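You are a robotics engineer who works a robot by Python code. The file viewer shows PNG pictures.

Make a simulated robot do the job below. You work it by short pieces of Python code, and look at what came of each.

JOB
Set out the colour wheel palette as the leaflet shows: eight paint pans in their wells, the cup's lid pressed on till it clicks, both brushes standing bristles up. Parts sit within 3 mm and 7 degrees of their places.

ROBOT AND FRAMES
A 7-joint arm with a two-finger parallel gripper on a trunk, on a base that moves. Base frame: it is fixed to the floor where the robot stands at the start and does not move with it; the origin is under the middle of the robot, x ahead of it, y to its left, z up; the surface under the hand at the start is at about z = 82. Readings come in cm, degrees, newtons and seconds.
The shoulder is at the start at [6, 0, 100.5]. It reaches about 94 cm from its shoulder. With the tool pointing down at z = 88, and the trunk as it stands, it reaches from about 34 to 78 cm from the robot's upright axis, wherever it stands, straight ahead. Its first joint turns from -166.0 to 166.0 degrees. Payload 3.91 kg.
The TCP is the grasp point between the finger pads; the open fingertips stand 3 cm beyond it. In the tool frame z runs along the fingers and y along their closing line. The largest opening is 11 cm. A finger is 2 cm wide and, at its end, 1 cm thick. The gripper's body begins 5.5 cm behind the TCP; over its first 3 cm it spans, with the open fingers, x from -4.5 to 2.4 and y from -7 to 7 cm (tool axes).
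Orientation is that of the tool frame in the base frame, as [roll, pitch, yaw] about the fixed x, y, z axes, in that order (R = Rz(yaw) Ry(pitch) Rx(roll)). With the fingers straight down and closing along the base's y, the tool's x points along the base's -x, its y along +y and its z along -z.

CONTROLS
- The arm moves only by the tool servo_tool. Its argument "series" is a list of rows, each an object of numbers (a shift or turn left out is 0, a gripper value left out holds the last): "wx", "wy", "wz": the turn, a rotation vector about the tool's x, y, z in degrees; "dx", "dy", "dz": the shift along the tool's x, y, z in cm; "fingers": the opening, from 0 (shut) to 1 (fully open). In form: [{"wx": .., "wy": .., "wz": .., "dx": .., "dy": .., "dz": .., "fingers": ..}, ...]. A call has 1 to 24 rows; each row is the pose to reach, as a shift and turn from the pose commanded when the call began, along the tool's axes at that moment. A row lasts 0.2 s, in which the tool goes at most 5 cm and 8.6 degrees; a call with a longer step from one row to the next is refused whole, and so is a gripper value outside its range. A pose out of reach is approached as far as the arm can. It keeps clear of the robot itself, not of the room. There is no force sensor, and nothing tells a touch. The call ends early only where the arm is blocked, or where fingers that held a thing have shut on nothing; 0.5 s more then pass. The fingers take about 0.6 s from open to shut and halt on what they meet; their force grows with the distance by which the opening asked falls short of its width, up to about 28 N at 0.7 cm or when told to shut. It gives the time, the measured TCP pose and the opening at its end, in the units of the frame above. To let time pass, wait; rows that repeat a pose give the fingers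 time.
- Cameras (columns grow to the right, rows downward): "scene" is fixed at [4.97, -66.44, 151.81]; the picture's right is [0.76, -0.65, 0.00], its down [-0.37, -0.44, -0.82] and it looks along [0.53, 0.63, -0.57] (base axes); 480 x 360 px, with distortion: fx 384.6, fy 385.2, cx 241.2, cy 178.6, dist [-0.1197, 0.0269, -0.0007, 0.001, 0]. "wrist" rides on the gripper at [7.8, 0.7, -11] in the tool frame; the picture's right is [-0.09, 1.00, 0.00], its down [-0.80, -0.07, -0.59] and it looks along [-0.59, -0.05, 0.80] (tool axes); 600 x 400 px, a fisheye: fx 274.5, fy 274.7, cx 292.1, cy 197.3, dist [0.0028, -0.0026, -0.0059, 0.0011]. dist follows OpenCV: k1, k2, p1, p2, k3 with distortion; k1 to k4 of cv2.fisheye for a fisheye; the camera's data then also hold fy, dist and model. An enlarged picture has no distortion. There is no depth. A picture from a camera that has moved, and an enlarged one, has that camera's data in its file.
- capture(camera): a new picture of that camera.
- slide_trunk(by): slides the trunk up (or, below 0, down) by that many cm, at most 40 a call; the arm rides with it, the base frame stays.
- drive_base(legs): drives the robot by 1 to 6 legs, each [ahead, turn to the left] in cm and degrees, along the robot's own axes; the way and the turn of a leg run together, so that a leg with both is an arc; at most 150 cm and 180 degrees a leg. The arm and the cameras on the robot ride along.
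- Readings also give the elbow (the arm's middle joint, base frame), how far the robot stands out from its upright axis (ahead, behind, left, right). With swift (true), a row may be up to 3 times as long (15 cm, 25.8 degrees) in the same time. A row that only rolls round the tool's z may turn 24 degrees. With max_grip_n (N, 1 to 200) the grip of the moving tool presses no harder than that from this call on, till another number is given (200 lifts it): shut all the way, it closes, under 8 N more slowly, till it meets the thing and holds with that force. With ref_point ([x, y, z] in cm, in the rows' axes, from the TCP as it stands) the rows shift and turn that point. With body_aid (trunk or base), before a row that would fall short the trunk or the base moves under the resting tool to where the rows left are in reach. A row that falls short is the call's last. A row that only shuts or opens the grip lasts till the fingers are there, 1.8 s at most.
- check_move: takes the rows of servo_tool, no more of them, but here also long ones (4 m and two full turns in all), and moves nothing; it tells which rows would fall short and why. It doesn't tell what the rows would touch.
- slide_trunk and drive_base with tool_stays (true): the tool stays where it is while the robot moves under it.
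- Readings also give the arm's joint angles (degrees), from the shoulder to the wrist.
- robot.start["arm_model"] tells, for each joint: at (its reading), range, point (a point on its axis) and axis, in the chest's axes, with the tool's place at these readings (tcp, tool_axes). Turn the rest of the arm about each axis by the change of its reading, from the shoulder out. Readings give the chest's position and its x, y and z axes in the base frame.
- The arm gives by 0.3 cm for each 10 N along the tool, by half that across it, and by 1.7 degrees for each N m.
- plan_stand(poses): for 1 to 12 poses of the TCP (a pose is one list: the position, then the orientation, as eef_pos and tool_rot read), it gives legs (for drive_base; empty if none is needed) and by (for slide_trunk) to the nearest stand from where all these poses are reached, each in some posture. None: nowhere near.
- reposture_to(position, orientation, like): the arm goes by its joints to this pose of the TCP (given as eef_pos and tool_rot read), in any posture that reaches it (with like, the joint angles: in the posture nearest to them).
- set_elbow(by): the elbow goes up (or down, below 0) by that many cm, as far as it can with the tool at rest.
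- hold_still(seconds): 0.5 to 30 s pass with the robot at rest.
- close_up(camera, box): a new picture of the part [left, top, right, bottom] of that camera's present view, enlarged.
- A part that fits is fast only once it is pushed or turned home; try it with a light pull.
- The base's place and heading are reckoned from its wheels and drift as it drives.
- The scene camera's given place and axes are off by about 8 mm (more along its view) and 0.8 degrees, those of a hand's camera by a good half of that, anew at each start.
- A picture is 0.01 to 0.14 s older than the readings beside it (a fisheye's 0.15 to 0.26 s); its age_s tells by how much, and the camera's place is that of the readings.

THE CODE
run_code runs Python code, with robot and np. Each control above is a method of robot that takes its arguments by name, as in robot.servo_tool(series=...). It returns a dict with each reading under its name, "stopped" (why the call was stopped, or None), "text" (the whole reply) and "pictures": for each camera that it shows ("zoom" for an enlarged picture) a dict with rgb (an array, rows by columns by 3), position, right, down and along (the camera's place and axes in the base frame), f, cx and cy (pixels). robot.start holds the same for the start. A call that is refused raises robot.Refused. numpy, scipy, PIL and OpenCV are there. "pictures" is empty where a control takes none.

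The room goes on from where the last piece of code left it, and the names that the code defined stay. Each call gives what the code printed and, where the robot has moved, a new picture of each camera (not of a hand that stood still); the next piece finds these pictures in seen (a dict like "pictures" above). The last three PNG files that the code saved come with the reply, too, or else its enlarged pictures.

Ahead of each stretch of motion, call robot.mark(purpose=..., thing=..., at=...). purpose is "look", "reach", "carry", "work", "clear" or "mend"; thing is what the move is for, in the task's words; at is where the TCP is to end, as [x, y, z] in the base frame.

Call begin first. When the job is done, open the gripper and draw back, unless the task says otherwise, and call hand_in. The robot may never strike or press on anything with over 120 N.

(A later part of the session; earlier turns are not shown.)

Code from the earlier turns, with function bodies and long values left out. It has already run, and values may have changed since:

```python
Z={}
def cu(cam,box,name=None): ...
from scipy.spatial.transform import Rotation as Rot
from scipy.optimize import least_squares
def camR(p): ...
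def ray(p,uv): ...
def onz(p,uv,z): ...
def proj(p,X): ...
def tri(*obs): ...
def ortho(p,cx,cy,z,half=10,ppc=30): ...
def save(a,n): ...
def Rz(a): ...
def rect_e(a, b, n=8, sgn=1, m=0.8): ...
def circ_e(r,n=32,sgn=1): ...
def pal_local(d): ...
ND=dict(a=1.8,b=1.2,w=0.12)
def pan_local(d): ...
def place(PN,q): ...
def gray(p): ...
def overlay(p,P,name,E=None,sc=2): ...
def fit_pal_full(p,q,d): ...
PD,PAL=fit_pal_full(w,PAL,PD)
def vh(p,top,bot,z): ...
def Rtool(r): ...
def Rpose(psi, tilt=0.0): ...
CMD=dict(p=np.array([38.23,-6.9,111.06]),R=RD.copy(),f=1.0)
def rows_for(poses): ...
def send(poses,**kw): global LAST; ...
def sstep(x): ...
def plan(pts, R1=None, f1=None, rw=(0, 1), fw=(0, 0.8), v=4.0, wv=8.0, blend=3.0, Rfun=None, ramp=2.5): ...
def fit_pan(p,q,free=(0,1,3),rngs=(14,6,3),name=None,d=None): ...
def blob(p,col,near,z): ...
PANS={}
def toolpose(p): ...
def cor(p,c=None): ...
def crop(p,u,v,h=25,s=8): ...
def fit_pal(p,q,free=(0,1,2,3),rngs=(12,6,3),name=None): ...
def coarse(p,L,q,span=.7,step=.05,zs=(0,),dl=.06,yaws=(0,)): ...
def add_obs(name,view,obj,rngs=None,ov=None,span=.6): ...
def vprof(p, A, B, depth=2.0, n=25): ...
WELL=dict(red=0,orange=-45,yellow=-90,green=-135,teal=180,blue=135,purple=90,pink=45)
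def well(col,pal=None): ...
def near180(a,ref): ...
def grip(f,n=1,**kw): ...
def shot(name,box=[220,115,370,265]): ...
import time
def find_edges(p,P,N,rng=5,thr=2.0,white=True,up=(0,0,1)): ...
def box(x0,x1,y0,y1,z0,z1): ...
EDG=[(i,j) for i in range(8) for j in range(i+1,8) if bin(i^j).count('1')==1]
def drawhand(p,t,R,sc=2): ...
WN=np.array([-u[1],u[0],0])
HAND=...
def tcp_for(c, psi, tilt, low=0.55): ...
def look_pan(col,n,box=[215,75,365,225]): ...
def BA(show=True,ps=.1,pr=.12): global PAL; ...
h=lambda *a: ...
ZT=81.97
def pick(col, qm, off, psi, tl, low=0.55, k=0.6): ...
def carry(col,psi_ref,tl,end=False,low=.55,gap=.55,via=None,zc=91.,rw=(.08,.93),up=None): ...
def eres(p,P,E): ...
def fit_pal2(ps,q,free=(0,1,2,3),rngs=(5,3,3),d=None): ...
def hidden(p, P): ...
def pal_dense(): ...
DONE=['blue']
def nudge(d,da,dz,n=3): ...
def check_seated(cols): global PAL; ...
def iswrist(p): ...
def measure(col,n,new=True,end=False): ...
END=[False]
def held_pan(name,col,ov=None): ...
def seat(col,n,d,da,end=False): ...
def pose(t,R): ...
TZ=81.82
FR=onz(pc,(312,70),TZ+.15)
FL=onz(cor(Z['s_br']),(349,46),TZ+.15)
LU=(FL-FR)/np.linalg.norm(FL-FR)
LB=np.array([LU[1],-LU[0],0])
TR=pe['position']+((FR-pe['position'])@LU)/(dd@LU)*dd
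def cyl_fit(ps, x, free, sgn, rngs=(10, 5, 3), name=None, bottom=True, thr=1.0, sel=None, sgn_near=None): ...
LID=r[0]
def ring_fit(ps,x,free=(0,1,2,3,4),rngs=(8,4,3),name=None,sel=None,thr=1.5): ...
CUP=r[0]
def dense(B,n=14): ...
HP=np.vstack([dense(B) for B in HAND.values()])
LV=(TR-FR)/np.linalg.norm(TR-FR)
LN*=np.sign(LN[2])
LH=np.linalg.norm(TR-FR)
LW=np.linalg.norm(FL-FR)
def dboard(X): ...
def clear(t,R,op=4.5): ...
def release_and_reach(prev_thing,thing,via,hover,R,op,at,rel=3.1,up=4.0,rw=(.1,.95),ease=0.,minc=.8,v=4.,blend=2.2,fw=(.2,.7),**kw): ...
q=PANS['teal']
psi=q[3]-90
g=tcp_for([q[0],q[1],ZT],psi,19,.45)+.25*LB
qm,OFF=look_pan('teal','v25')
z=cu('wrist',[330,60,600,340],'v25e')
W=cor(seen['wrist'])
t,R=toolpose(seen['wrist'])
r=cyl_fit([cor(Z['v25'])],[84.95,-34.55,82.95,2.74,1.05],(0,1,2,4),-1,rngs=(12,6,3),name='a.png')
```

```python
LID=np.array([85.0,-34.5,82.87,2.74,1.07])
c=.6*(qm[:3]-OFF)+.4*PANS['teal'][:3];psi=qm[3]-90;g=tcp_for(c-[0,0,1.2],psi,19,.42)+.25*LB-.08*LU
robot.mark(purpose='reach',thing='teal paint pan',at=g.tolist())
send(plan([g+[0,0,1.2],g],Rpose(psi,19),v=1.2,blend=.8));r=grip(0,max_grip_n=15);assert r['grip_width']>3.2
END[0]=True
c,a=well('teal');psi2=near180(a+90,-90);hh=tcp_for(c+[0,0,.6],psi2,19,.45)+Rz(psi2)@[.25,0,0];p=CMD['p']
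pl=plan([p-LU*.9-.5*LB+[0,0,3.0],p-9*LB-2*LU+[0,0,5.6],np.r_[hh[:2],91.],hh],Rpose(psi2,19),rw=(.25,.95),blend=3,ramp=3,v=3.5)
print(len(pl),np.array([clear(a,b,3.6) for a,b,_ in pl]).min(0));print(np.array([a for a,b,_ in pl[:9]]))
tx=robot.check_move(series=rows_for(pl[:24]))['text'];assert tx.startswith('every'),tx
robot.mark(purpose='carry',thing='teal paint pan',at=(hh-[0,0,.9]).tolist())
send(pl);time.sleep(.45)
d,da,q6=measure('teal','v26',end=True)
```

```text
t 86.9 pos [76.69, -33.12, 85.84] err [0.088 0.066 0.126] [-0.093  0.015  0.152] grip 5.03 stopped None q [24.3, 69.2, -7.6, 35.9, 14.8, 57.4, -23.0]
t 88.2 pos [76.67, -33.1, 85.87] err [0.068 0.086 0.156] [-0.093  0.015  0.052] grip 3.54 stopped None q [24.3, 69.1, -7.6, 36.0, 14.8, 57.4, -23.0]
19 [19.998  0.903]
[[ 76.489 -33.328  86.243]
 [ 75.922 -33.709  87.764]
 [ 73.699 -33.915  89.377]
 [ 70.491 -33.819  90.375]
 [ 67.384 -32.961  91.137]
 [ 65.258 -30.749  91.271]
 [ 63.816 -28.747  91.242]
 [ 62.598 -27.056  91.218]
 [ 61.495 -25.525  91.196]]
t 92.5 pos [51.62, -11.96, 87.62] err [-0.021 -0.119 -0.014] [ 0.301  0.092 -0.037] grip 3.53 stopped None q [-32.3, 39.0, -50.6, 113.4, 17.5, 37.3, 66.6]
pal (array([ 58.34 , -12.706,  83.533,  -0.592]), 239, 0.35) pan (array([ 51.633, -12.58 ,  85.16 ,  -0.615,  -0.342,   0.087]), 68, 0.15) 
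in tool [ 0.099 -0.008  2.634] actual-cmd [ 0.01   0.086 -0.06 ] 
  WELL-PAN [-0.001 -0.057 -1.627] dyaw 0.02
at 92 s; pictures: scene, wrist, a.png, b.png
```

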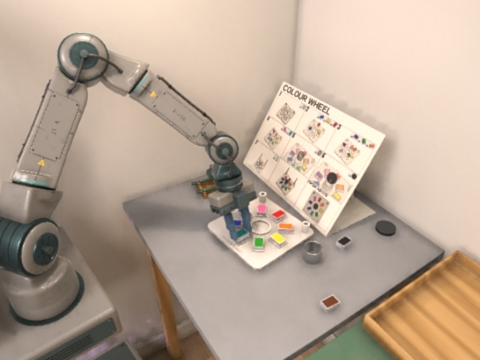

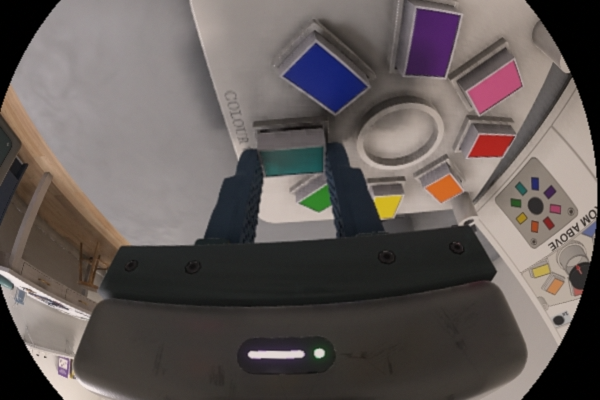

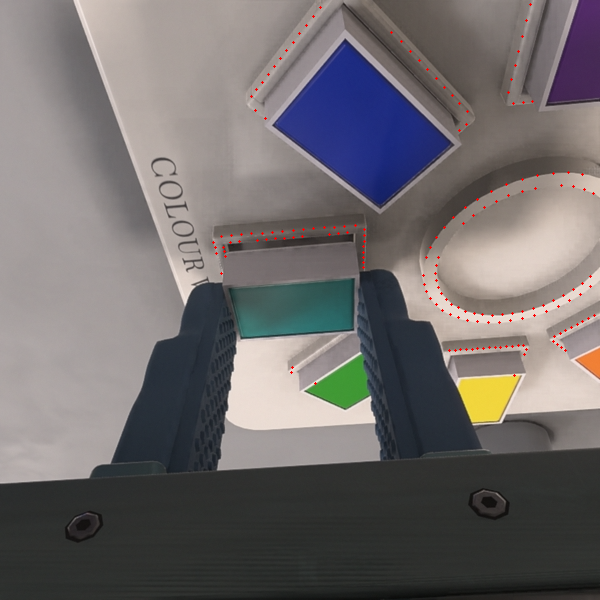

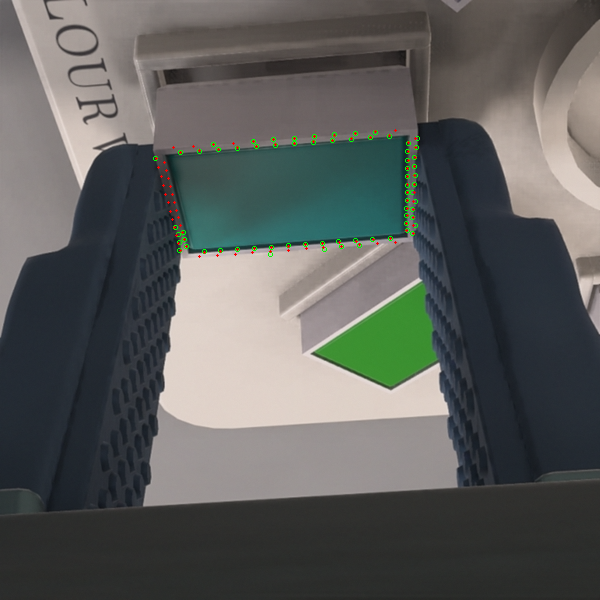

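```python
nudge(.7*d,0,d[2]+.92,n=4)
d,da,q6=measure('teal','v27',end=True)
```

```text
t 93.5 pos [51.88, -11.86, 87.07] err [0.239 0.021 0.143] [ 0.201  0.093 -0.038] grip 3.53 stopped None q [-31.8, 39.8, -49.9, 113.3, 18.0, 36.6, 66.5]
pal (array([ 58.313, -12.755,  83.496,  -0.651]), 230, 0.31) pan (array([ 51.621, -12.711,  84.498,  -0.535,  -0.384,  -0.081]), 69, 0.17) 
in tool [ 0.107 -0.01   2.619] actual-cmd [0.026 0.03  0.01 ] 
  WELL-PAN [-0.016  0.033 -1.003] dyaw -0.12
at 94 s; pictures: scene, wrist, a.png, b.png
```

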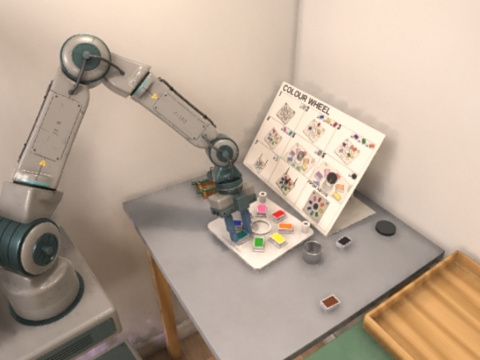

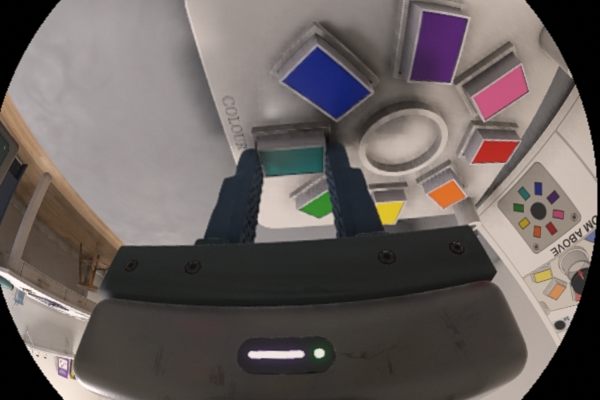

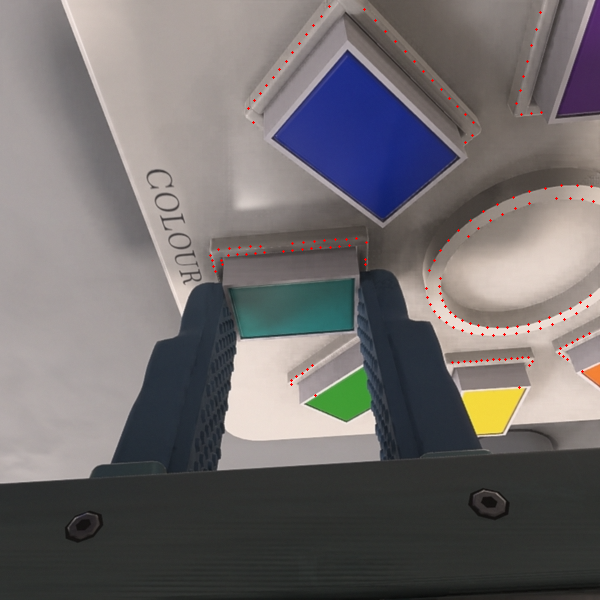

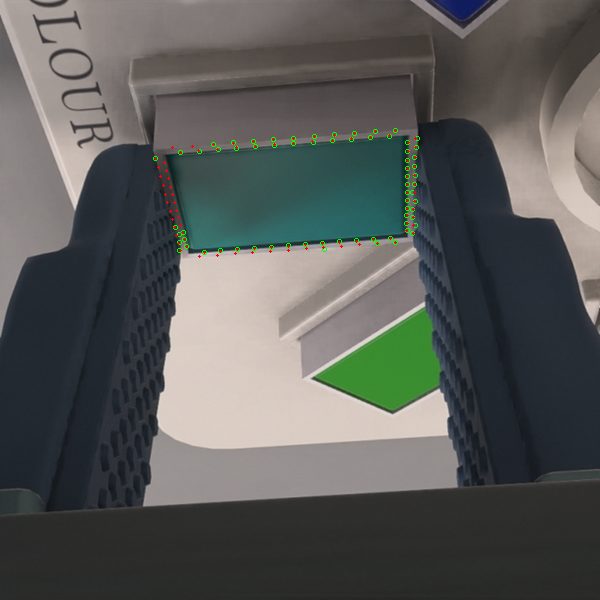

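```python
g=np.array([CUP[0],CUP[1],86.55])
release_and_reach('teal paint pan','cup',[g+[0,0,5.2]],g+[0,0,3.0],Rpose(-45,0),6.4,g,rel=4.3,up=4.6,rw=(.1,.9),v=3.5)
DONE.append('teal');check_seated(DONE)
z=cu('wrist',[215,75,365,225],'v28');r=ring_fit([cor(z)],CUP,free=(0,1,2),rngs=(16,8,4,3),name='b.png');t,R=toolpose(z);print(r,t-CMD['p'],CUP)
print(ring_fit([cor(z)],r[0],free=(0,1,3,4),rngs=(4,3)))
```

```text
rows 12 min clear [20.038  6.137]
t 94.1 pos [51.9, -11.82, 87.04] err [0.259 0.061 0.113] [ 0.     0.    -0.005] grip 4.33 stopped None q [-31.8, 39.8, -49.9, 113.3, 18.0, 36.5, 66.6]
t 96.9 pos [61.54, -28.15, 89.27] err [-0.047 -0.04  -0.28 ] [ 0.071 -0.071 -0.2  ] grip 6.29 stopped None q [12.7, 48.6, -24.9, 73.7, 20.9, 62.2, 5.4]
palette (array([ 58.333, -12.66 ,  83.422,  -0.595]), 293, 0.16) moved [-0.008 -0.022  0.     0.   ]
blue [ 0.011  0.069  0.    -0.012] (92, 0.12)
yellow [ 0.089  0.02   0.    -0.433] (96, 0.14)
red [ 0.111  0.093  0.    -0.032] (96, 0.12)
purple [ 0.086  0.069  0.    -0.263] (96, 0.05)
green [ 0.018  0.08   0.    -0.094] (96, 0.11)
orange [ 0.005  0.061  0.    -0.508] (96, 0.13)
pink [ 0.089  0.019  0.    -0.018] (96, 0.14)
teal [ 0.097  0.112  0.    -0.169] (95, 0.03)
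(array([ 61.605, -28.044,  85.354,   2.388,   2.223]), 154, 0.79) [-0.038  0.067 -0.091] [ 61.587 -28.11   85.355   2.388   2.223]
(array([ 61.595, -28.033,  85.354,   2.378,   2.251]), 158, 0.57)
at 97 s; pictures: scene, wrist, a.png, b.png
```

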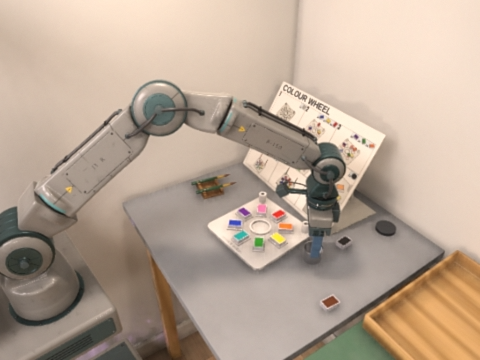

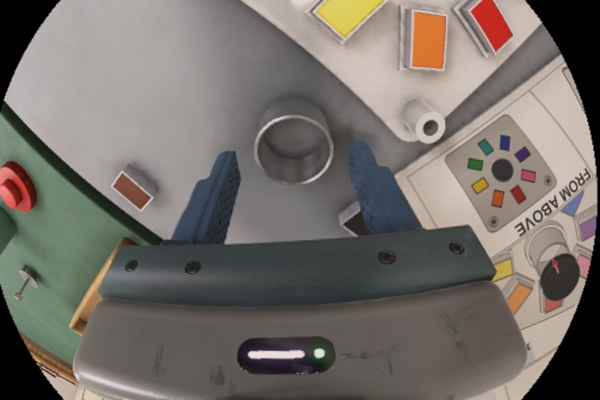

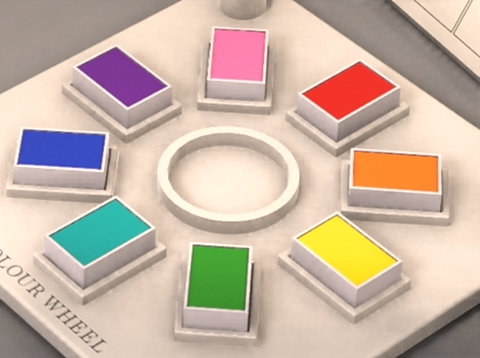

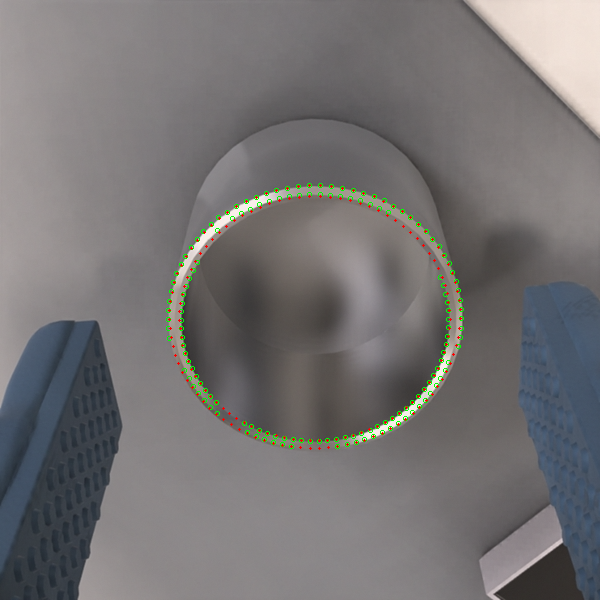

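```python
PAL=np.array([58.335,-12.655,83.422,-.62]);cu('wrist',[385,85,460,160],'v28post')
g=np.array([61.61,-28.11,86.58])
robot.mark(purpose='reach',thing='cup',at=g.tolist())
send(plan([g],v=1.5));r=grip(0,max_grip_n=15);assert r['grip_width']>4.2
hh=np.array([PAL[0],PAL[1],88.95])
robot.mark(purpose='carry',thing='cup',at=[PAL[0],PAL[1],87.72])
send(plan([np.r_[g[:2],91.3],np.r_[hh[:2],91.3],hh],v=3,blend=1.8,ramp=3));time.sleep(.45)
z=cu('wrist',[205,85,385,250],'v29');w=cu('wrist',[150,20,440,260],'v29w');s=cu('scene',[237,200,287,240],'v29s')
```

```text
t 98.2 pos [61.77, -28.05, 86.44] err [ 0.16  0.06 -0.14] [-0.    -0.141 -0.2  ] grip 6.29 stopped None q [13.0, 50.9, -24.0, 74.5, 21.6, 59.0, 5.0]
t 99.3 pos [61.59, -28.17, 86.46] err [-0.02 -0.06 -0.12] [ 0.071 -0.071 -0.2  ] grip 4.71 stopped None q [13.0, 50.8, -24.0, 74.4, 21.6, 59.1, 5.0]
t 101.9 pos [58.19, -12.53, 88.99] err [-0.145  0.125  0.04 ] [ 0.071 -0.071 -0.2  ] grip 4.71 stopped None q [-4.8, 37.5, -25.7, 96.1, 19.8, 51.0, 16.3]
at 102 s; pictures: scene, wrist, 246_zoom.png, 247_zoom.png, 248_zoom.png
```

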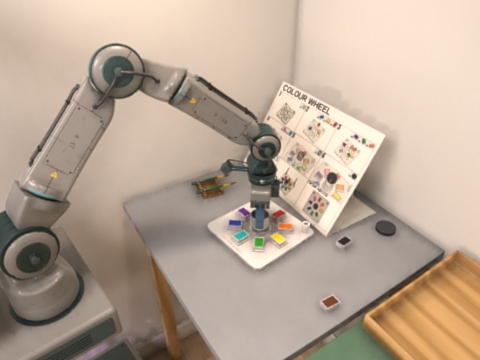

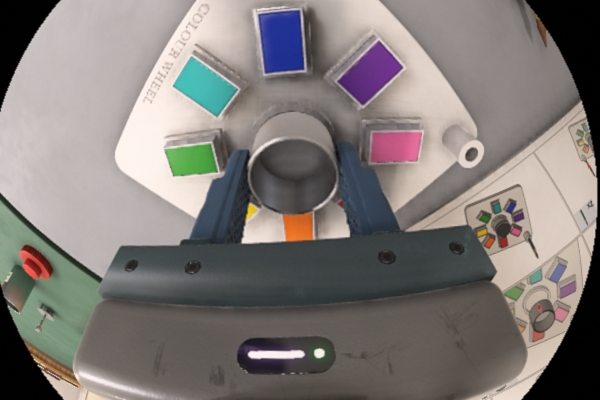

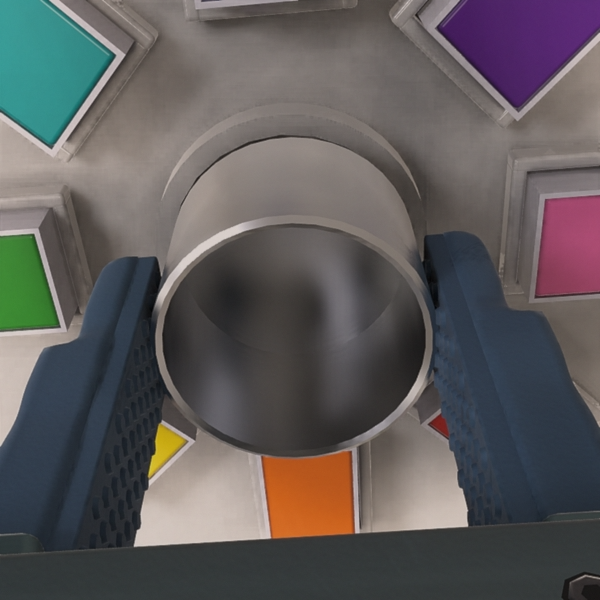

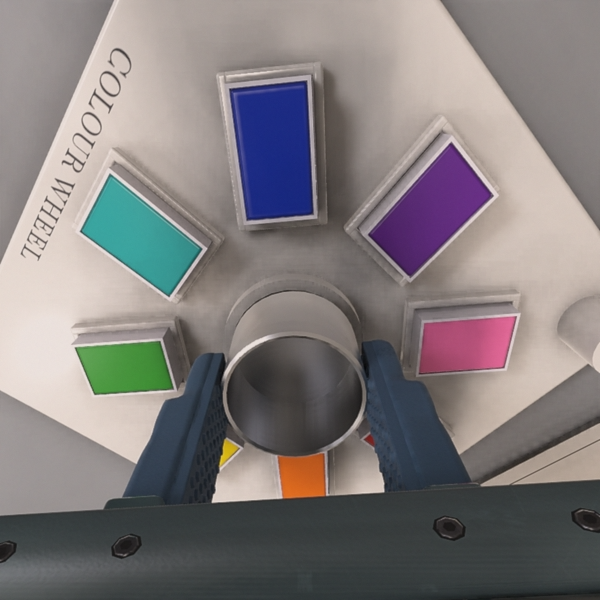

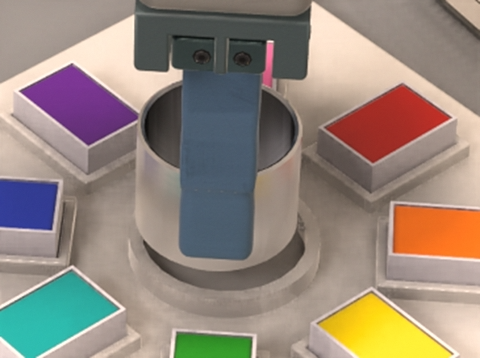

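```python
PO=dict(blue=(.011,.069,0),yellow=(.089,.02,-.4),red=(.111,.093,0),purple=(.086,.069,-.23),green=(.018,.08,-.08),orange=(.005,.061,-.49),pink=(.089,.019,0),teal=(.097,.112,-.15))
mo=np.mean([v[:2] for v in PO.values()],0)
def pans_local(cols=None):
    P=[];N=[]
    for c in cols or PO:
        o=PO[c];q=np.r_[Rz(WELL[c])@[PD['R'],0,.975]+[o[0]-mo[0],o[1]-mo[1],0],WELL[c]+o[2]];a,b=place(pan_local(ND),q);P.append(a);N.append(b)
    return np.vstack(P),np.vstack(N)
def fit_set(p,free=range(6),name=None,q0=None,span=.4):
    L=pans_local();q=np.r_[coarse(p,L,PAL if q0 is None else q0,span,dl=.04,zs=(-.15,0,.15) if 2 in free else (0,)),0,0];free=list(free)
    def mk(x): qq=q.copy();qq[free]=x;return qq
    x=q[free]
    for rng in(5,3,2):
        P,N=place(L,mk(x));E=find_edges(p,P,N,rng)
        s=least_squares(lambda x:eres(p,place(L,mk(x))[0],E),x,loss='cauchy',f_scale=.6);x=s.x
    if name: overlay(p,place(L,mk(x))[0],name,E,1)
    return mk(x),len(E[0]),round(float(np.median(abs(s.fun))),2)
def cup_meas(n):
    z,w,s=[cor(Z[n+k]) for k in('','w','s')];t,R=toolpose(Z[n])
    rp=fit_set(w,free=(0,1,2,3),name='a.png');rs=fit_set(s,free=(0,1,3));print('pal wrist',rp,fit_set(w),'\npal scene',rs)
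    r=ring_fit([z],np.r_[t+R@[0,0,1.2],2.385,2.245],free=(0,1,2),rngs=(12,6,3),name='b.png');print('cup wrist',r,'in tool',R.T@(r[0][:3]-t),'ring-cup',rp[0][:3]-r[0][:3])
    r2=ring_fit([s],np.r_[r[0][:3]-rp[0][:3]+rs[0][:3],2.365,2.235],free=(0,1),rngs=(6,4,3),name='c.png');print('cup scene',r2,'ring-cup',rs[0][:3]-r2[0][:3])
    return rp[0][:3]-r[0][:3],rs[0][:3]-r2[0][:3]
d1,d2=cup_meas('v29')
```

```text
pal wrist (array([ 58.313, -12.699,  83.339,  -0.684,   0.   ,   0.   ]), 532, 0.18) (array([ 58.313, -12.699,  83.339,  -0.704,  -0.082,   0.082]), 532, 0.18) 
pal scene (array([ 58.321, -12.673,  83.422,  -0.608,   0.   ,   0.   ]), 470, 0.15)
cup wrist (array([ 58.185, -12.489,  87.714,   2.385,   2.245]), 119, 0.74) in tool [ 0.008 -0.001  1.12 ] ring-cup [ 0.128 -0.21  -4.374]
cup scene (array([ 58.131, -12.503,  87.796,   2.365,   2.235]), 98, 0.5) ring-cup [ 0.19  -0.17  -4.374]
at 102 s; pictures: a.png, b.png, c.png
```

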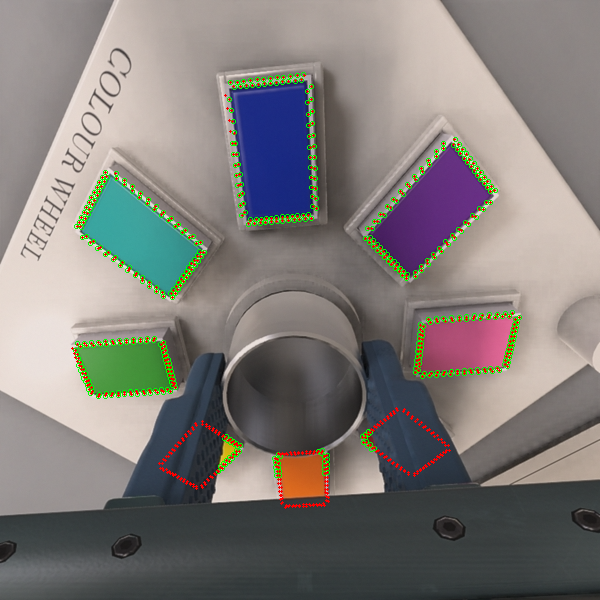

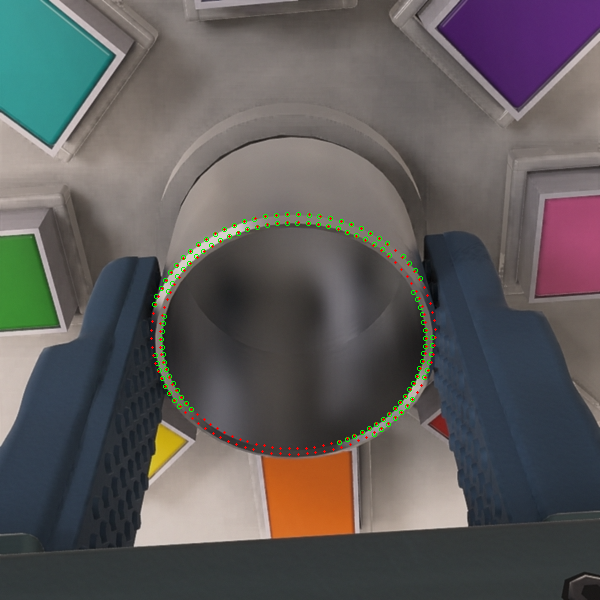

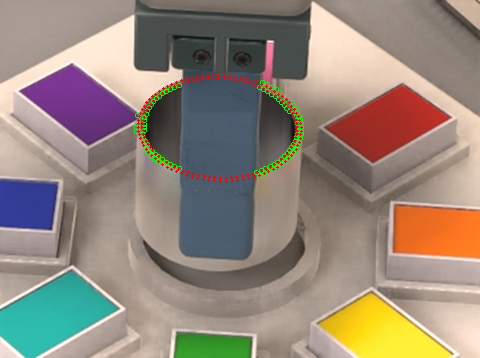

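```python
def cup_shots(n):
    cu('wrist',[205,85,385,250],n);cu('wrist',[150,20,440,260],n+'w');cu('scene',[237,200,287,240],n+'s');return cup_meas(n)
nudge(.72*(d1+d2)/2,0,-.4)
d1,d2=cup_shots('v30');d=(d1+d2)/2;assert np.hypot(*d[:2])<.15
nudge(.55*d,0,d[2]+3.03,n=5)
d1,d2=cup_shots('v31')
```

```text
t 102.8 pos [58.44, -12.8, 88.55] err [-0.01  -0.008  0.   ] [ 0.071 -0.071 -0.2  ] grip 4.71 stopped None q [-4.5, 38.0, -25.5, 95.9, 20.1, 50.7, 16.0]
pal wrist (array([ 58.361, -12.621,  83.421,  -0.655,   0.   ,   0.   ]), 530, 0.2) (array([ 58.361, -12.622,  83.423,  -0.691,  -0.198,   0.099]), 531, 0.19) 
pal scene (array([ 58.321, -12.674,  83.422,  -0.617,   0.   ,   0.   ]), 467, 0.13)
cup wrist (array([ 58.358, -12.691,  87.429,   2.385,   2.245]), 119, 0.74) in tool [ 0.014 -0.     1.112] ring-cup [ 0.003  0.07  -4.007]
cup scene (array([ 58.223, -12.793,  87.429,   2.365,   2.235]), 101, 0.52) ring-cup [ 0.098  0.119 -4.007]
t 104.0 pos [58.45, -12.71, 87.67] err [-0.028  0.03   0.097] [ 0.071 -0.071 -0.3  ] grip 4.71 stopped None q [-4.3, 38.9, -25.2, 95.7, 20.4, 50.0, 16.0]
pal wrist (array([ 58.399, -12.723,  83.419,  -0.673,   0.   ,   0.   ]), 534, 0.19) (array([ 58.398, -12.723,  83.421,  -0.717,  -0.228,   0.13 ]), 534, 0.17) 
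pal scene (array([ 58.321, -12.673,  83.422,  -0.607,   0.   ,   0.   ]), 454, 0.14)
cup wrist (array([ 58.501, -12.767,  86.552,   2.385,   2.245]), 127, 0.75) in tool [ 0.013 -0.002  1.114] ring-cup [-0.103  0.045 -3.133]
cup scene (array([ 58.421, -12.684,  86.555,   2.365,   2.235]), 107, 0.43) ring-cup [-0.1    0.011 -3.133]
at 104 s; pictures: scene, wrist, a.png, b.png, c.png
```

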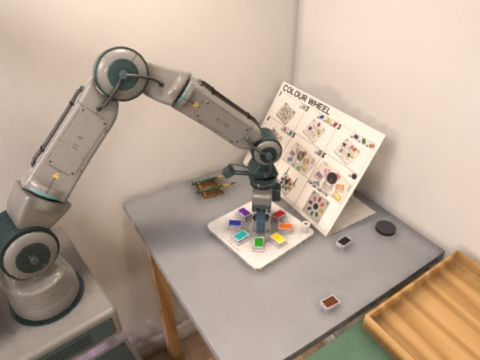

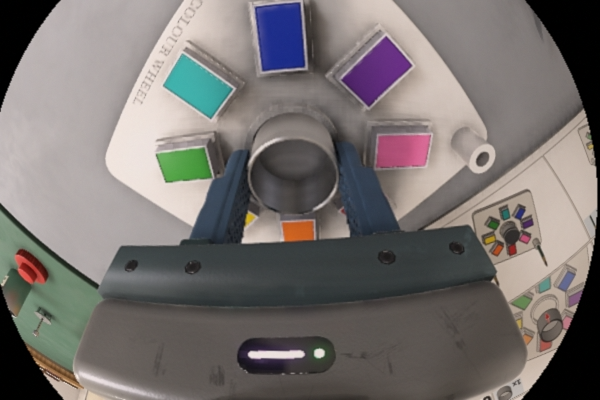

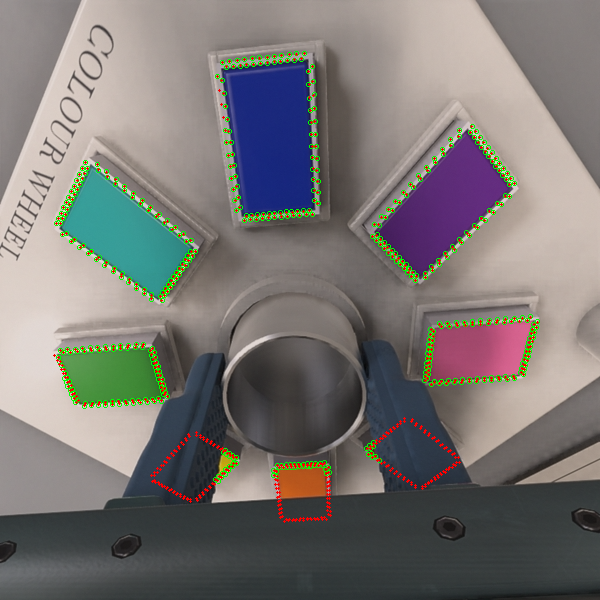

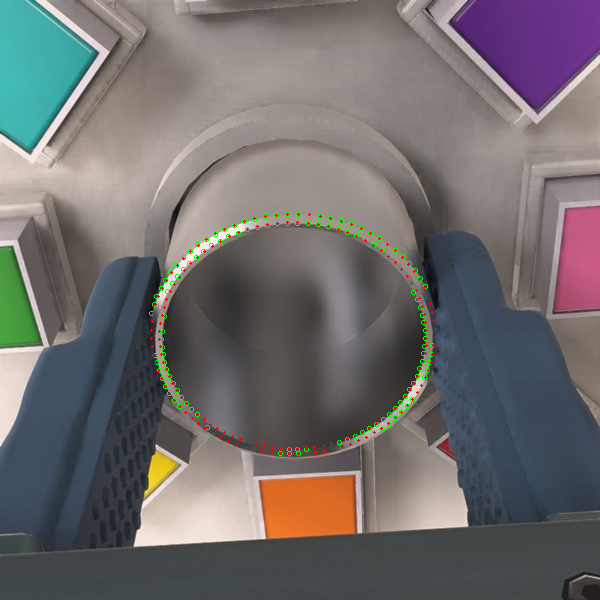

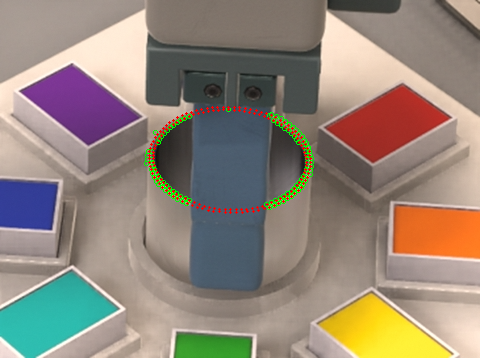

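```python
LPSI,LTL=-3,41
def lid_tcp(c_bottom,low=.22): return tcp_for(c_bottom,LPSI,LTL,low)+Rz(LPSI)@[.7,0,0]
g=lid_tcp([LID[0],LID[1],TZ]);print(g,clear(g,Rpose(LPSI,LTL),7))
release_and_reach('cup','lid',[g-15*LB-2.2*LU+[0,0,6.3]],g-.3*LU-.5*LB+[0,0,2.2],Rpose(LPSI,LTL),7.0,g,rel=5.7,up=4.6,rw=(.08,.75),v=3.0,blend=2.2)
check_seated(DONE)
z=cu('wrist',[215,75,365,225],'v32');r=cyl_fit([cor(z)],LID,(0,1,2),-1,rngs=(14,6,3),name='b.png');t,R=toolpose(z);print(r,t-CMD['p'])
s=cu('scene',[237,200,287,240],'cup_s');r2=ring_fit([cor(s)],[58.4,-12.68,86.52,2.365,2.235],free=(0,1),rngs=(6,4,3),name='c.png');print(r2)
```

```text
[ 83.734 -34.434  84.96 ] [47.055  1.808]
rows 19 min clear [25.854  1.74 ]
t 104.6 pos [58.65, -12.8, 87.41] err [ 0.172 -0.06  -0.163] [-0.071  0.071  0.1  ] grip 5.73 stopped None q [-4.2, 39.1, -25.0, 95.8, 20.4, 49.7, 15.7]
t 108.9 pos [83.38, -34.64, 87.18] err [0.188 0.01  0.02 ] [-0.07   0.104  0.034] grip 7.1 stopped None q [27.5, 73.5, -1.7, 30.5, 27.1, 40.7, -39.5]
palette (array([ 58.336, -12.656,  83.422,  -0.621]), 246, 0.16) moved [ 0.001 -0.001  0.    -0.001]
blue [0.007 0.064 0.    0.023] (94, 0.11)
yellow [ 0.089  0.013  0.    -0.403] (96, 0.13)
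red [0.113 0.091 0.    0.002] (96, 0.12)
purple [ 0.082  0.067  0.    -0.222] (96, 0.05)
green [ 0.02   0.077  0.    -0.076] (96, 0.1)
orange [ 0.005  0.059  0.    -0.495] (96, 0.12)
pink [ 0.09   0.024  0.    -0.047] (92, 0.15)
teal [ 0.094  0.105  0.    -0.122] (96, 0.03)
(array([ 85.324, -34.499,  82.954,   2.74 ,   1.07 ]), 119, 0.23) [ 0.269 -0.064  0.1  ]
(array([ 58.446, -12.647,  86.52 ,   2.365,   2.235]), 157, 0.59)
at 109 s; pictures: scene, wrist, a.png, b.png, c.png
```

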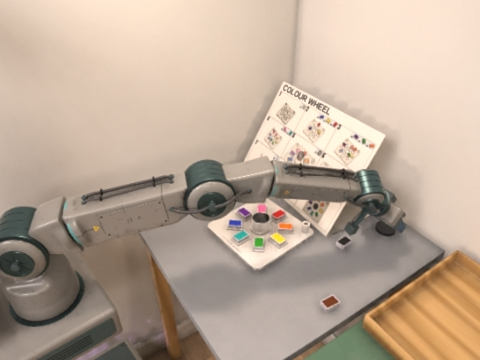

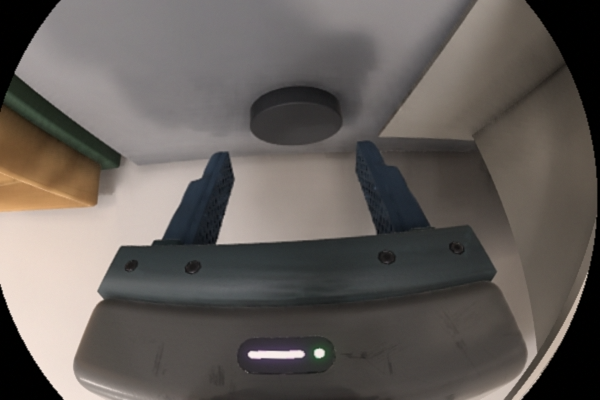

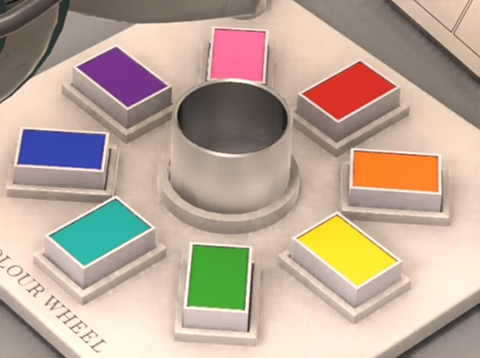

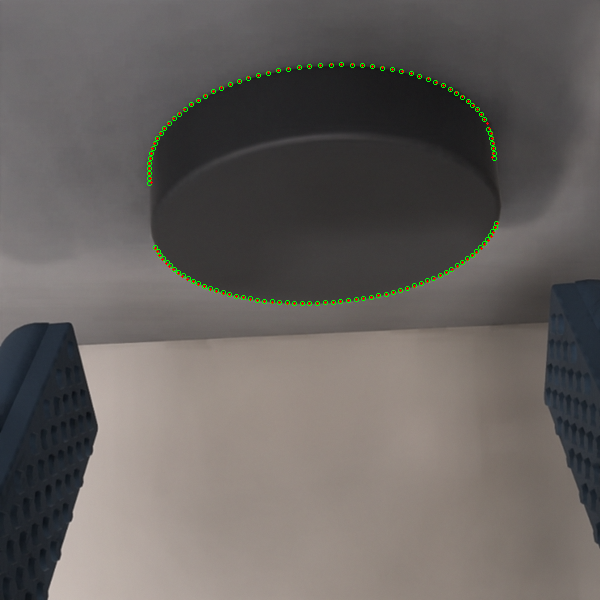

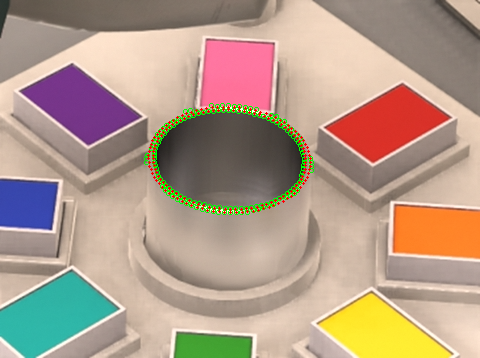

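```python
CUP2=np.array([58.43,-12.66,86.52])
g=lid_tcp([85.04,-34.46,81.80],.2)
robot.mark(purpose='reach',thing='lid',at=g.tolist())
send(plan([g],v=1.2));r=grip(0,max_grip_n=25);assert r['grip_width']>4.9
hh=lid_tcp(CUP2+[0,0,.7],.2);p=CMD['p']
pl=plan([p-1.5*LB-.4*LU+[0,0,3.0],p-16*LB-1.2*LU+[0,0,7],hh+[0,0,2.2],hh],blend=3,ramp=3,v=3.0)
print(len(pl),np.array([clear(a,b,5.5) for a,b,_ in pl]).min(0),min(dboard(a+b@[0,0,3])[0] for a,b,_ in pl)-2.8)
tx=robot.check_move(series=rows_for(pl[:24]))['text'];assert tx.startswith('every'),tx
robot.mark(purpose='carry',thing='lid',at=(hh-[0,0,1.3]).tolist())
send(pl);time.sleep(.45)
z=cu('wrist',[205,60,385,225],'v33');w=cu('wrist',[150,0,440,240],'v33w');s=cu('scene',[232,192,292,240],'v33s')
```

```text
t 109.9 pos [83.9, -34.36, 84.85] err [ 0.126  0.034 -0.07 ] [-0.081 -0.096 -0.066] grip 7.1 stopped None q [27.3, 76.5, -1.5, 28.3, 27.1, 39.9, -39.6]
t 111.1 pos [83.91, -34.38, 84.85] err [ 0.136  0.014 -0.07 ] [-0.005 -0.1   -0.   ] grip 5.37 stopped None q [27.3, 76.6, -1.5, 28.1, 27.1, 40.0, -39.5]
18 [28.685  1.612] 3.691107435931844
t 115.0 pos [57.19, -12.81, 90.31] err [ 0.026 -0.216 -0.03 ] [ 0.075 -0.004 -0.034] grip 5.37 stopped None q [54.6, 30.2, 43.8, 126.0, 40.9, -12.1, -62.4]
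at 115 s; pictures: scene, wrist, 270_zoom.png, 271_zoom.png, 272_zoom.png
```

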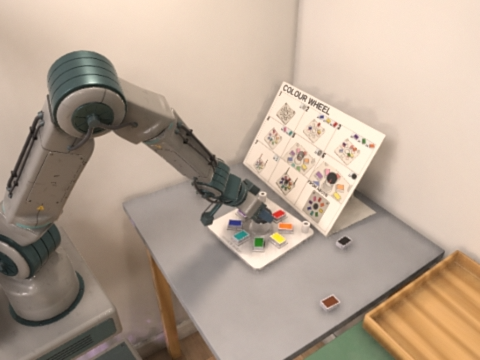

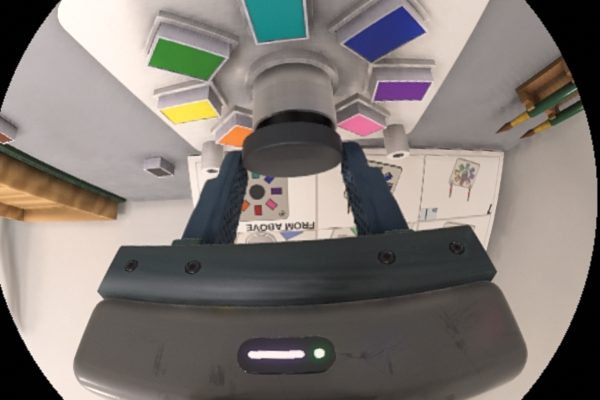

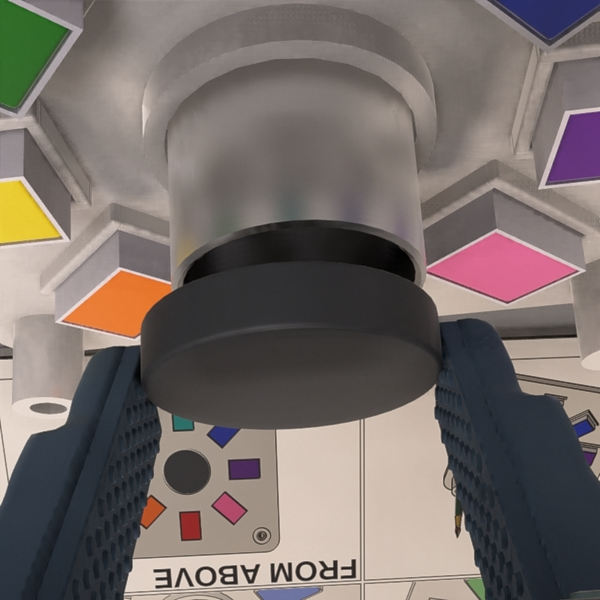

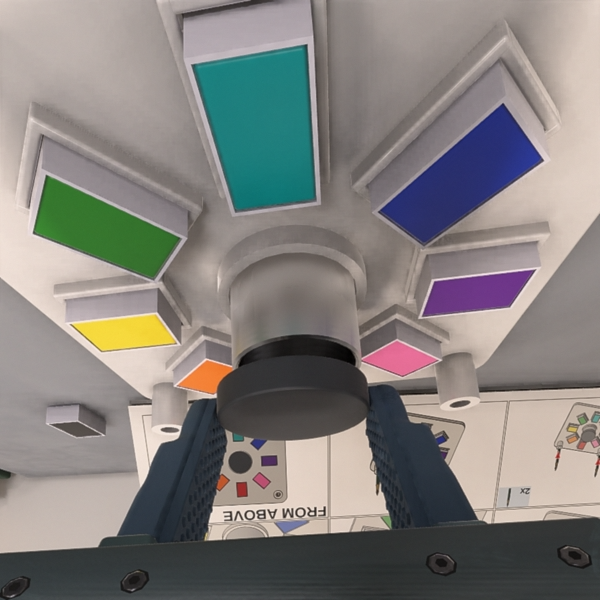

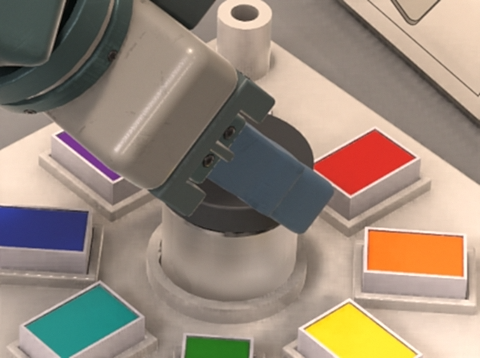

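```python
def reg(p,q):
    # the camera moved so that the palette, seen at q, lies at PAL
    M=Rz(q[3])@Rot.from_euler('xy',q[4:6],degrees=True).as_matrix();A=Rz(PAL[3])@M.T;o=dict(p)
    o['position']=PAL[:3]+A@(p['position']-q[:3]);o['right'],o['down'],o['along']=(A@camR(p)).T;return o,A
def lid_meas(n,x0,free=(0,1,2)):
    z,w,s=[cor(Z[n+k]) for k in('','w','s')];t,R=toolpose(Z[n])
    rp=fit_set(w);rs=fit_set(s,free=(0,1,3));print('pal wrist',rp,'scene',rs)
    z,A=reg(z,rp[0]);s,_=reg(s,rs[0]);t=PAL[:3]+A@(t-rp[0][:3]);R=A@R;print('actual-cmd',t-CMD['p'],Rot.from_matrix(R@CMD['R'].T).as_rotvec(degrees=True))
    x=np.r_[t+R@x0,0,0,2.74,1.07];free=list(free)
    def arc(a0,a1,k=30): a=np.radians(np.linspace(a0,a1,k));return np.c_[np.cos(a),np.sin(a),0*a]
    parts=[(z,arc(-80,75,50),0,1),(z,arc(100,125,12),1,1),(z,arc(230,252,12),1,1),(z,arc(140,215,30),1,LS[0]),(s,arc(-25,40,20),0,1),(s,arc(175,270,25),1,1)]
    def pts(x,U,b): return (x[5]*U-[0,0,b*x[6]])@Rot.from_euler('xy',x[3:5],degrees=True).as_matrix().T+x[:3]
    for rng in(8,4,2.5):
        Es=[find_edges(p,pts(x,U,b),sg*U,rng,1.5,white=False) for p,U,b,sg in parts]
        def f(y): xx=x.copy();xx[free]=y;return np.concatenate([eres(p,pts(xx,U,b),E) for (p,U,b,sg),E in zip(parts,Es)])
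        r=least_squares(f,x[free],loss='cauchy',f_scale=.6);x[free]=r.x
    print('lid',x,len(r.fun),np.median(abs(r.fun)).round(2),[round(float(np.median(eres(p,pts(x,U,b),E))),2) for (p,U,b,sg),E in zip(parts,Es) if len(E[0])],'in tool',R.T@(x[:3]-t))
    C=CUP2+2.39*arc(0,360,90)
    overlay(z,np.vstack([pts(x,U,b) for p,U,b,sg in parts[:4]]+[C[22:68]]),'b.png',None,1);overlay(s,np.vstack([pts(x,U,b) for p,U,b,sg in parts[4:]]+[C[35:80]]),'c.png',None,2)
    print('  CUP-LID',CUP2-x[:3]);return x,R.T@(x[:3]-t),z
LS=[-1]
x0=Rpose(LPSI,LTL).T@(np.array([85.04,-34.46,82.87])-g)
x,x0,zz=lid_meas('v33',x0);_=lid_meas('v33',x0,free=range(5))
U=np.c_[np.cos(np.radians(np.arange(115,240,3))),np.sin(np.radians(np.arange(115,240,3))),np.zeros(42)]
E=find_edges(zz,CUP2+2.25*U,U,6,2,white=False);r=least_squares(lambda y:eres(zz,np.r_[CUP2[0],y]+2.25*U,E),CUP2[1:],loss='cauchy');print('cup by wrist',r.x,np.median(abs(r.fun)))
```

```text
pal wrist (array([ 58.384, -12.469,  83.309,  -0.586,  -0.021,   0.012]), 607, 0.17) scene (array([ 58.334, -12.655,  83.422,  -0.595,   0.   ,   0.   ]), 470, 0.1)
actual-cmd [-0.116 -0.229  0.116] [-0.02   0.002 -0.028]
lid [ 58.159 -13.049  88.515   0.      0.      2.74    1.07 ] 53 0.35 [-0.31, -0.91, 0.16, -0.01, -0.23] in tool [ 0.426 -0.166  2.201]
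  CUP-LID [ 0.271  0.389 -1.995]
pal wrist (array([ 58.384, -12.469,  83.309,  -0.586,  -0.021,   0.012]), 607, 0.17) scene (array([ 58.334, -12.655,  83.422,  -0.595,   0.   ,   0.   ]), 470, 0.1)
actual-cmd [-0.116 -0.229  0.116] [-0.02   0.002 -0.028]
lid [ 58.064 -12.975  88.628   0.975  -0.718   2.74    1.07 ] 84 0.4 [0.0, -0.16, -0.25, 0.46, -0.7] in tool [ 0.427 -0.097  2.05 ]
  CUP-LID [ 0.366  0.315 -2.108]
cup by wrist [-12.564  86.508] 1.7304305349816607
at 115 s; pictures: b.png, c.png
```

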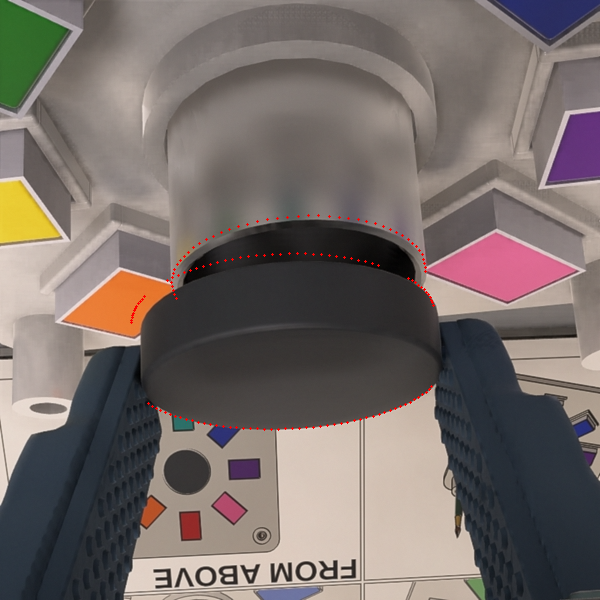

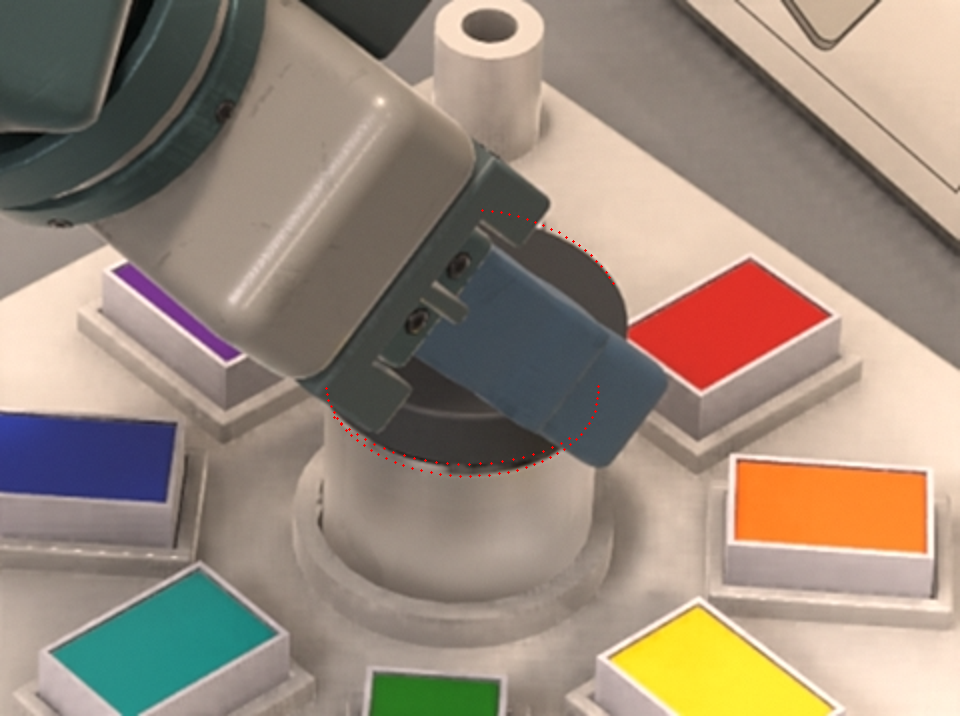

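```python
def arc(a0,a1,k=30): a=np.radians(np.linspace(a0,a1,k));return np.c_[np.cos(a),np.sin(a),0*a]
def lid_meas(n,x0,free=(0,1,2),scene=True,quiet=False):
    z,w,s=[cor(Z[n+k]) for k in('','w','s')];t,R=toolpose(Z[n])
    if n not in REG: REG[n]=(fit_set(w),fit_set(s,free=(0,1,3)));print('pal wrist, scene',REG[n])
    rp,rs=REG[n]
    z,A=reg(z,rp[0]);s,_=reg(s,rs[0]);t=PAL[:3]+A@(t-rp[0][:3]);R=A@R
    x=np.r_[t+R@x0,0,0,2.74,1.07];free=list(free)
    parts=[(z,arc(-62,62,50),0,1),(z,arc(112,128,10),1,1),(z,arc(226,246,10),1,1),(z,arc(145,210,30),1,LS[0])]+([(s,arc(-36,5,20),0,1),(s,arc(190,215,14),1,1)] if scene else [])
    def pts(x,U,b): return (x[5]*U-[0,0,b*x[6]])@Rot.from_euler('xy',x[3:5],degrees=True).as_matrix().T+x[:3]
    for rng in(6,4,3):
        Es=[find_edges(p,pts(x,U,b),sg*U,rng,2,white=False) for p,U,b,sg in parts]
        def f(y): xx=x.copy();xx[free]=y;return np.concatenate([eres(p,pts(xx,U,b),E) for (p,U,b,sg),E in zip(parts,Es)])
        r=least_squares(f,x[free],loss='soft_l1',f_scale=.6);x[free]=r.x
    print('lid',x,len(r.fun),np.median(abs(r.fun)).round(2),[round(float(np.median(eres(p,pts(x,U,b),E))),2) for (p,U,b,sg),E in zip(parts,Es) if len(E[0])],'in tool',R.T@(x[:3]-t),'actual-cmd',t-CMD['p'])
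    C=CUP2+2.39*arc(0,360,90)
    overlay(z,np.vstack([pts(x,U,b) for p,U,b,sg in parts[:4]]+[C[22:68]]),'b.png',None,1)
    if scene: overlay(s,np.vstack([pts(x,U,b) for p,U,b,sg in parts[4:]]+[C[35:80]]),'c.png',None,2)
    print('  CUP-LID',CUP2-x[:3]);return x,R.T@(x[:3]-t),z
REG={}
top=np.array([(150,397),(200,420),(280,429),(360,421),(430,388)]);bot=np.array([(145,316),(165,297),(230,271),(300,263),(370,267),(415,284),(432,300)])
def fm(c):
    o=[]
    for P_,b in((top,0),(bot,1.07)):
        uv=proj(zz,c+2.74*arc(0,360,3000)-[0,0,b]);o+=[np.linalg.norm(uv-k,axis=1).min() for k in P_]
    return np.array(o)
r=least_squares(fm,[58.3,-12.9,88.5],diff_step=1e-4);print(r.x,r.fun)
x00=x0+Rpose(LPSI,LTL).T@(r.x-x[:3])
_=lid_meas('v33',x00,scene=False);_=lid_meas('v33',x00,free=range(5));x,x0,zz=lid_meas('v33',x00)
```

```text
[ 58.541 -12.889  88.501] [1.111 1.57  0.783 2.32  0.963 1.659 0.032 0.554 1.264 0.695 0.316 0.116]
pal wrist, scene ((array([ 58.384, -12.469,  83.309,  -0.586,  -0.021,   0.012]), 607, 0.17), (array([ 58.334, -12.655,  83.422,  -0.595,   0.   ,   0.   ]), 470, 0.1))
lid [ 58.399 -12.897  88.562   0.      0.      2.74    1.07 ] 93 0.16 [-0.09, -0.22, 0.0, -0.01] in tool [ 0.221 -0.002  2.317] actual-cmd [-0.116 -0.229  0.116]
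  CUP-LID [ 0.031  0.237 -2.042]
lid [ 58.401 -12.898  88.562  -0.114  -0.027   2.74    1.07 ] 91 0.12 [-0.07, -0.22, -0.05, 0.01] in tool [ 0.22  -0.003  2.318] actual-cmd [-0.116 -0.229  0.116]
  CUP-LID [ 0.029  0.238 -2.042]
lid [ 58.399 -12.897  88.562   0.      0.      2.74    1.07 ] 93 0.16 [-0.09, -0.22, 0.0, -0.01] in tool [ 0.221 -0.002  2.317] actual-cmd [-0.116 -0.229  0.116]
  CUP-LID [ 0.031  0.237 -2.042]
at 115 s; pictures: b.png, c.png
```

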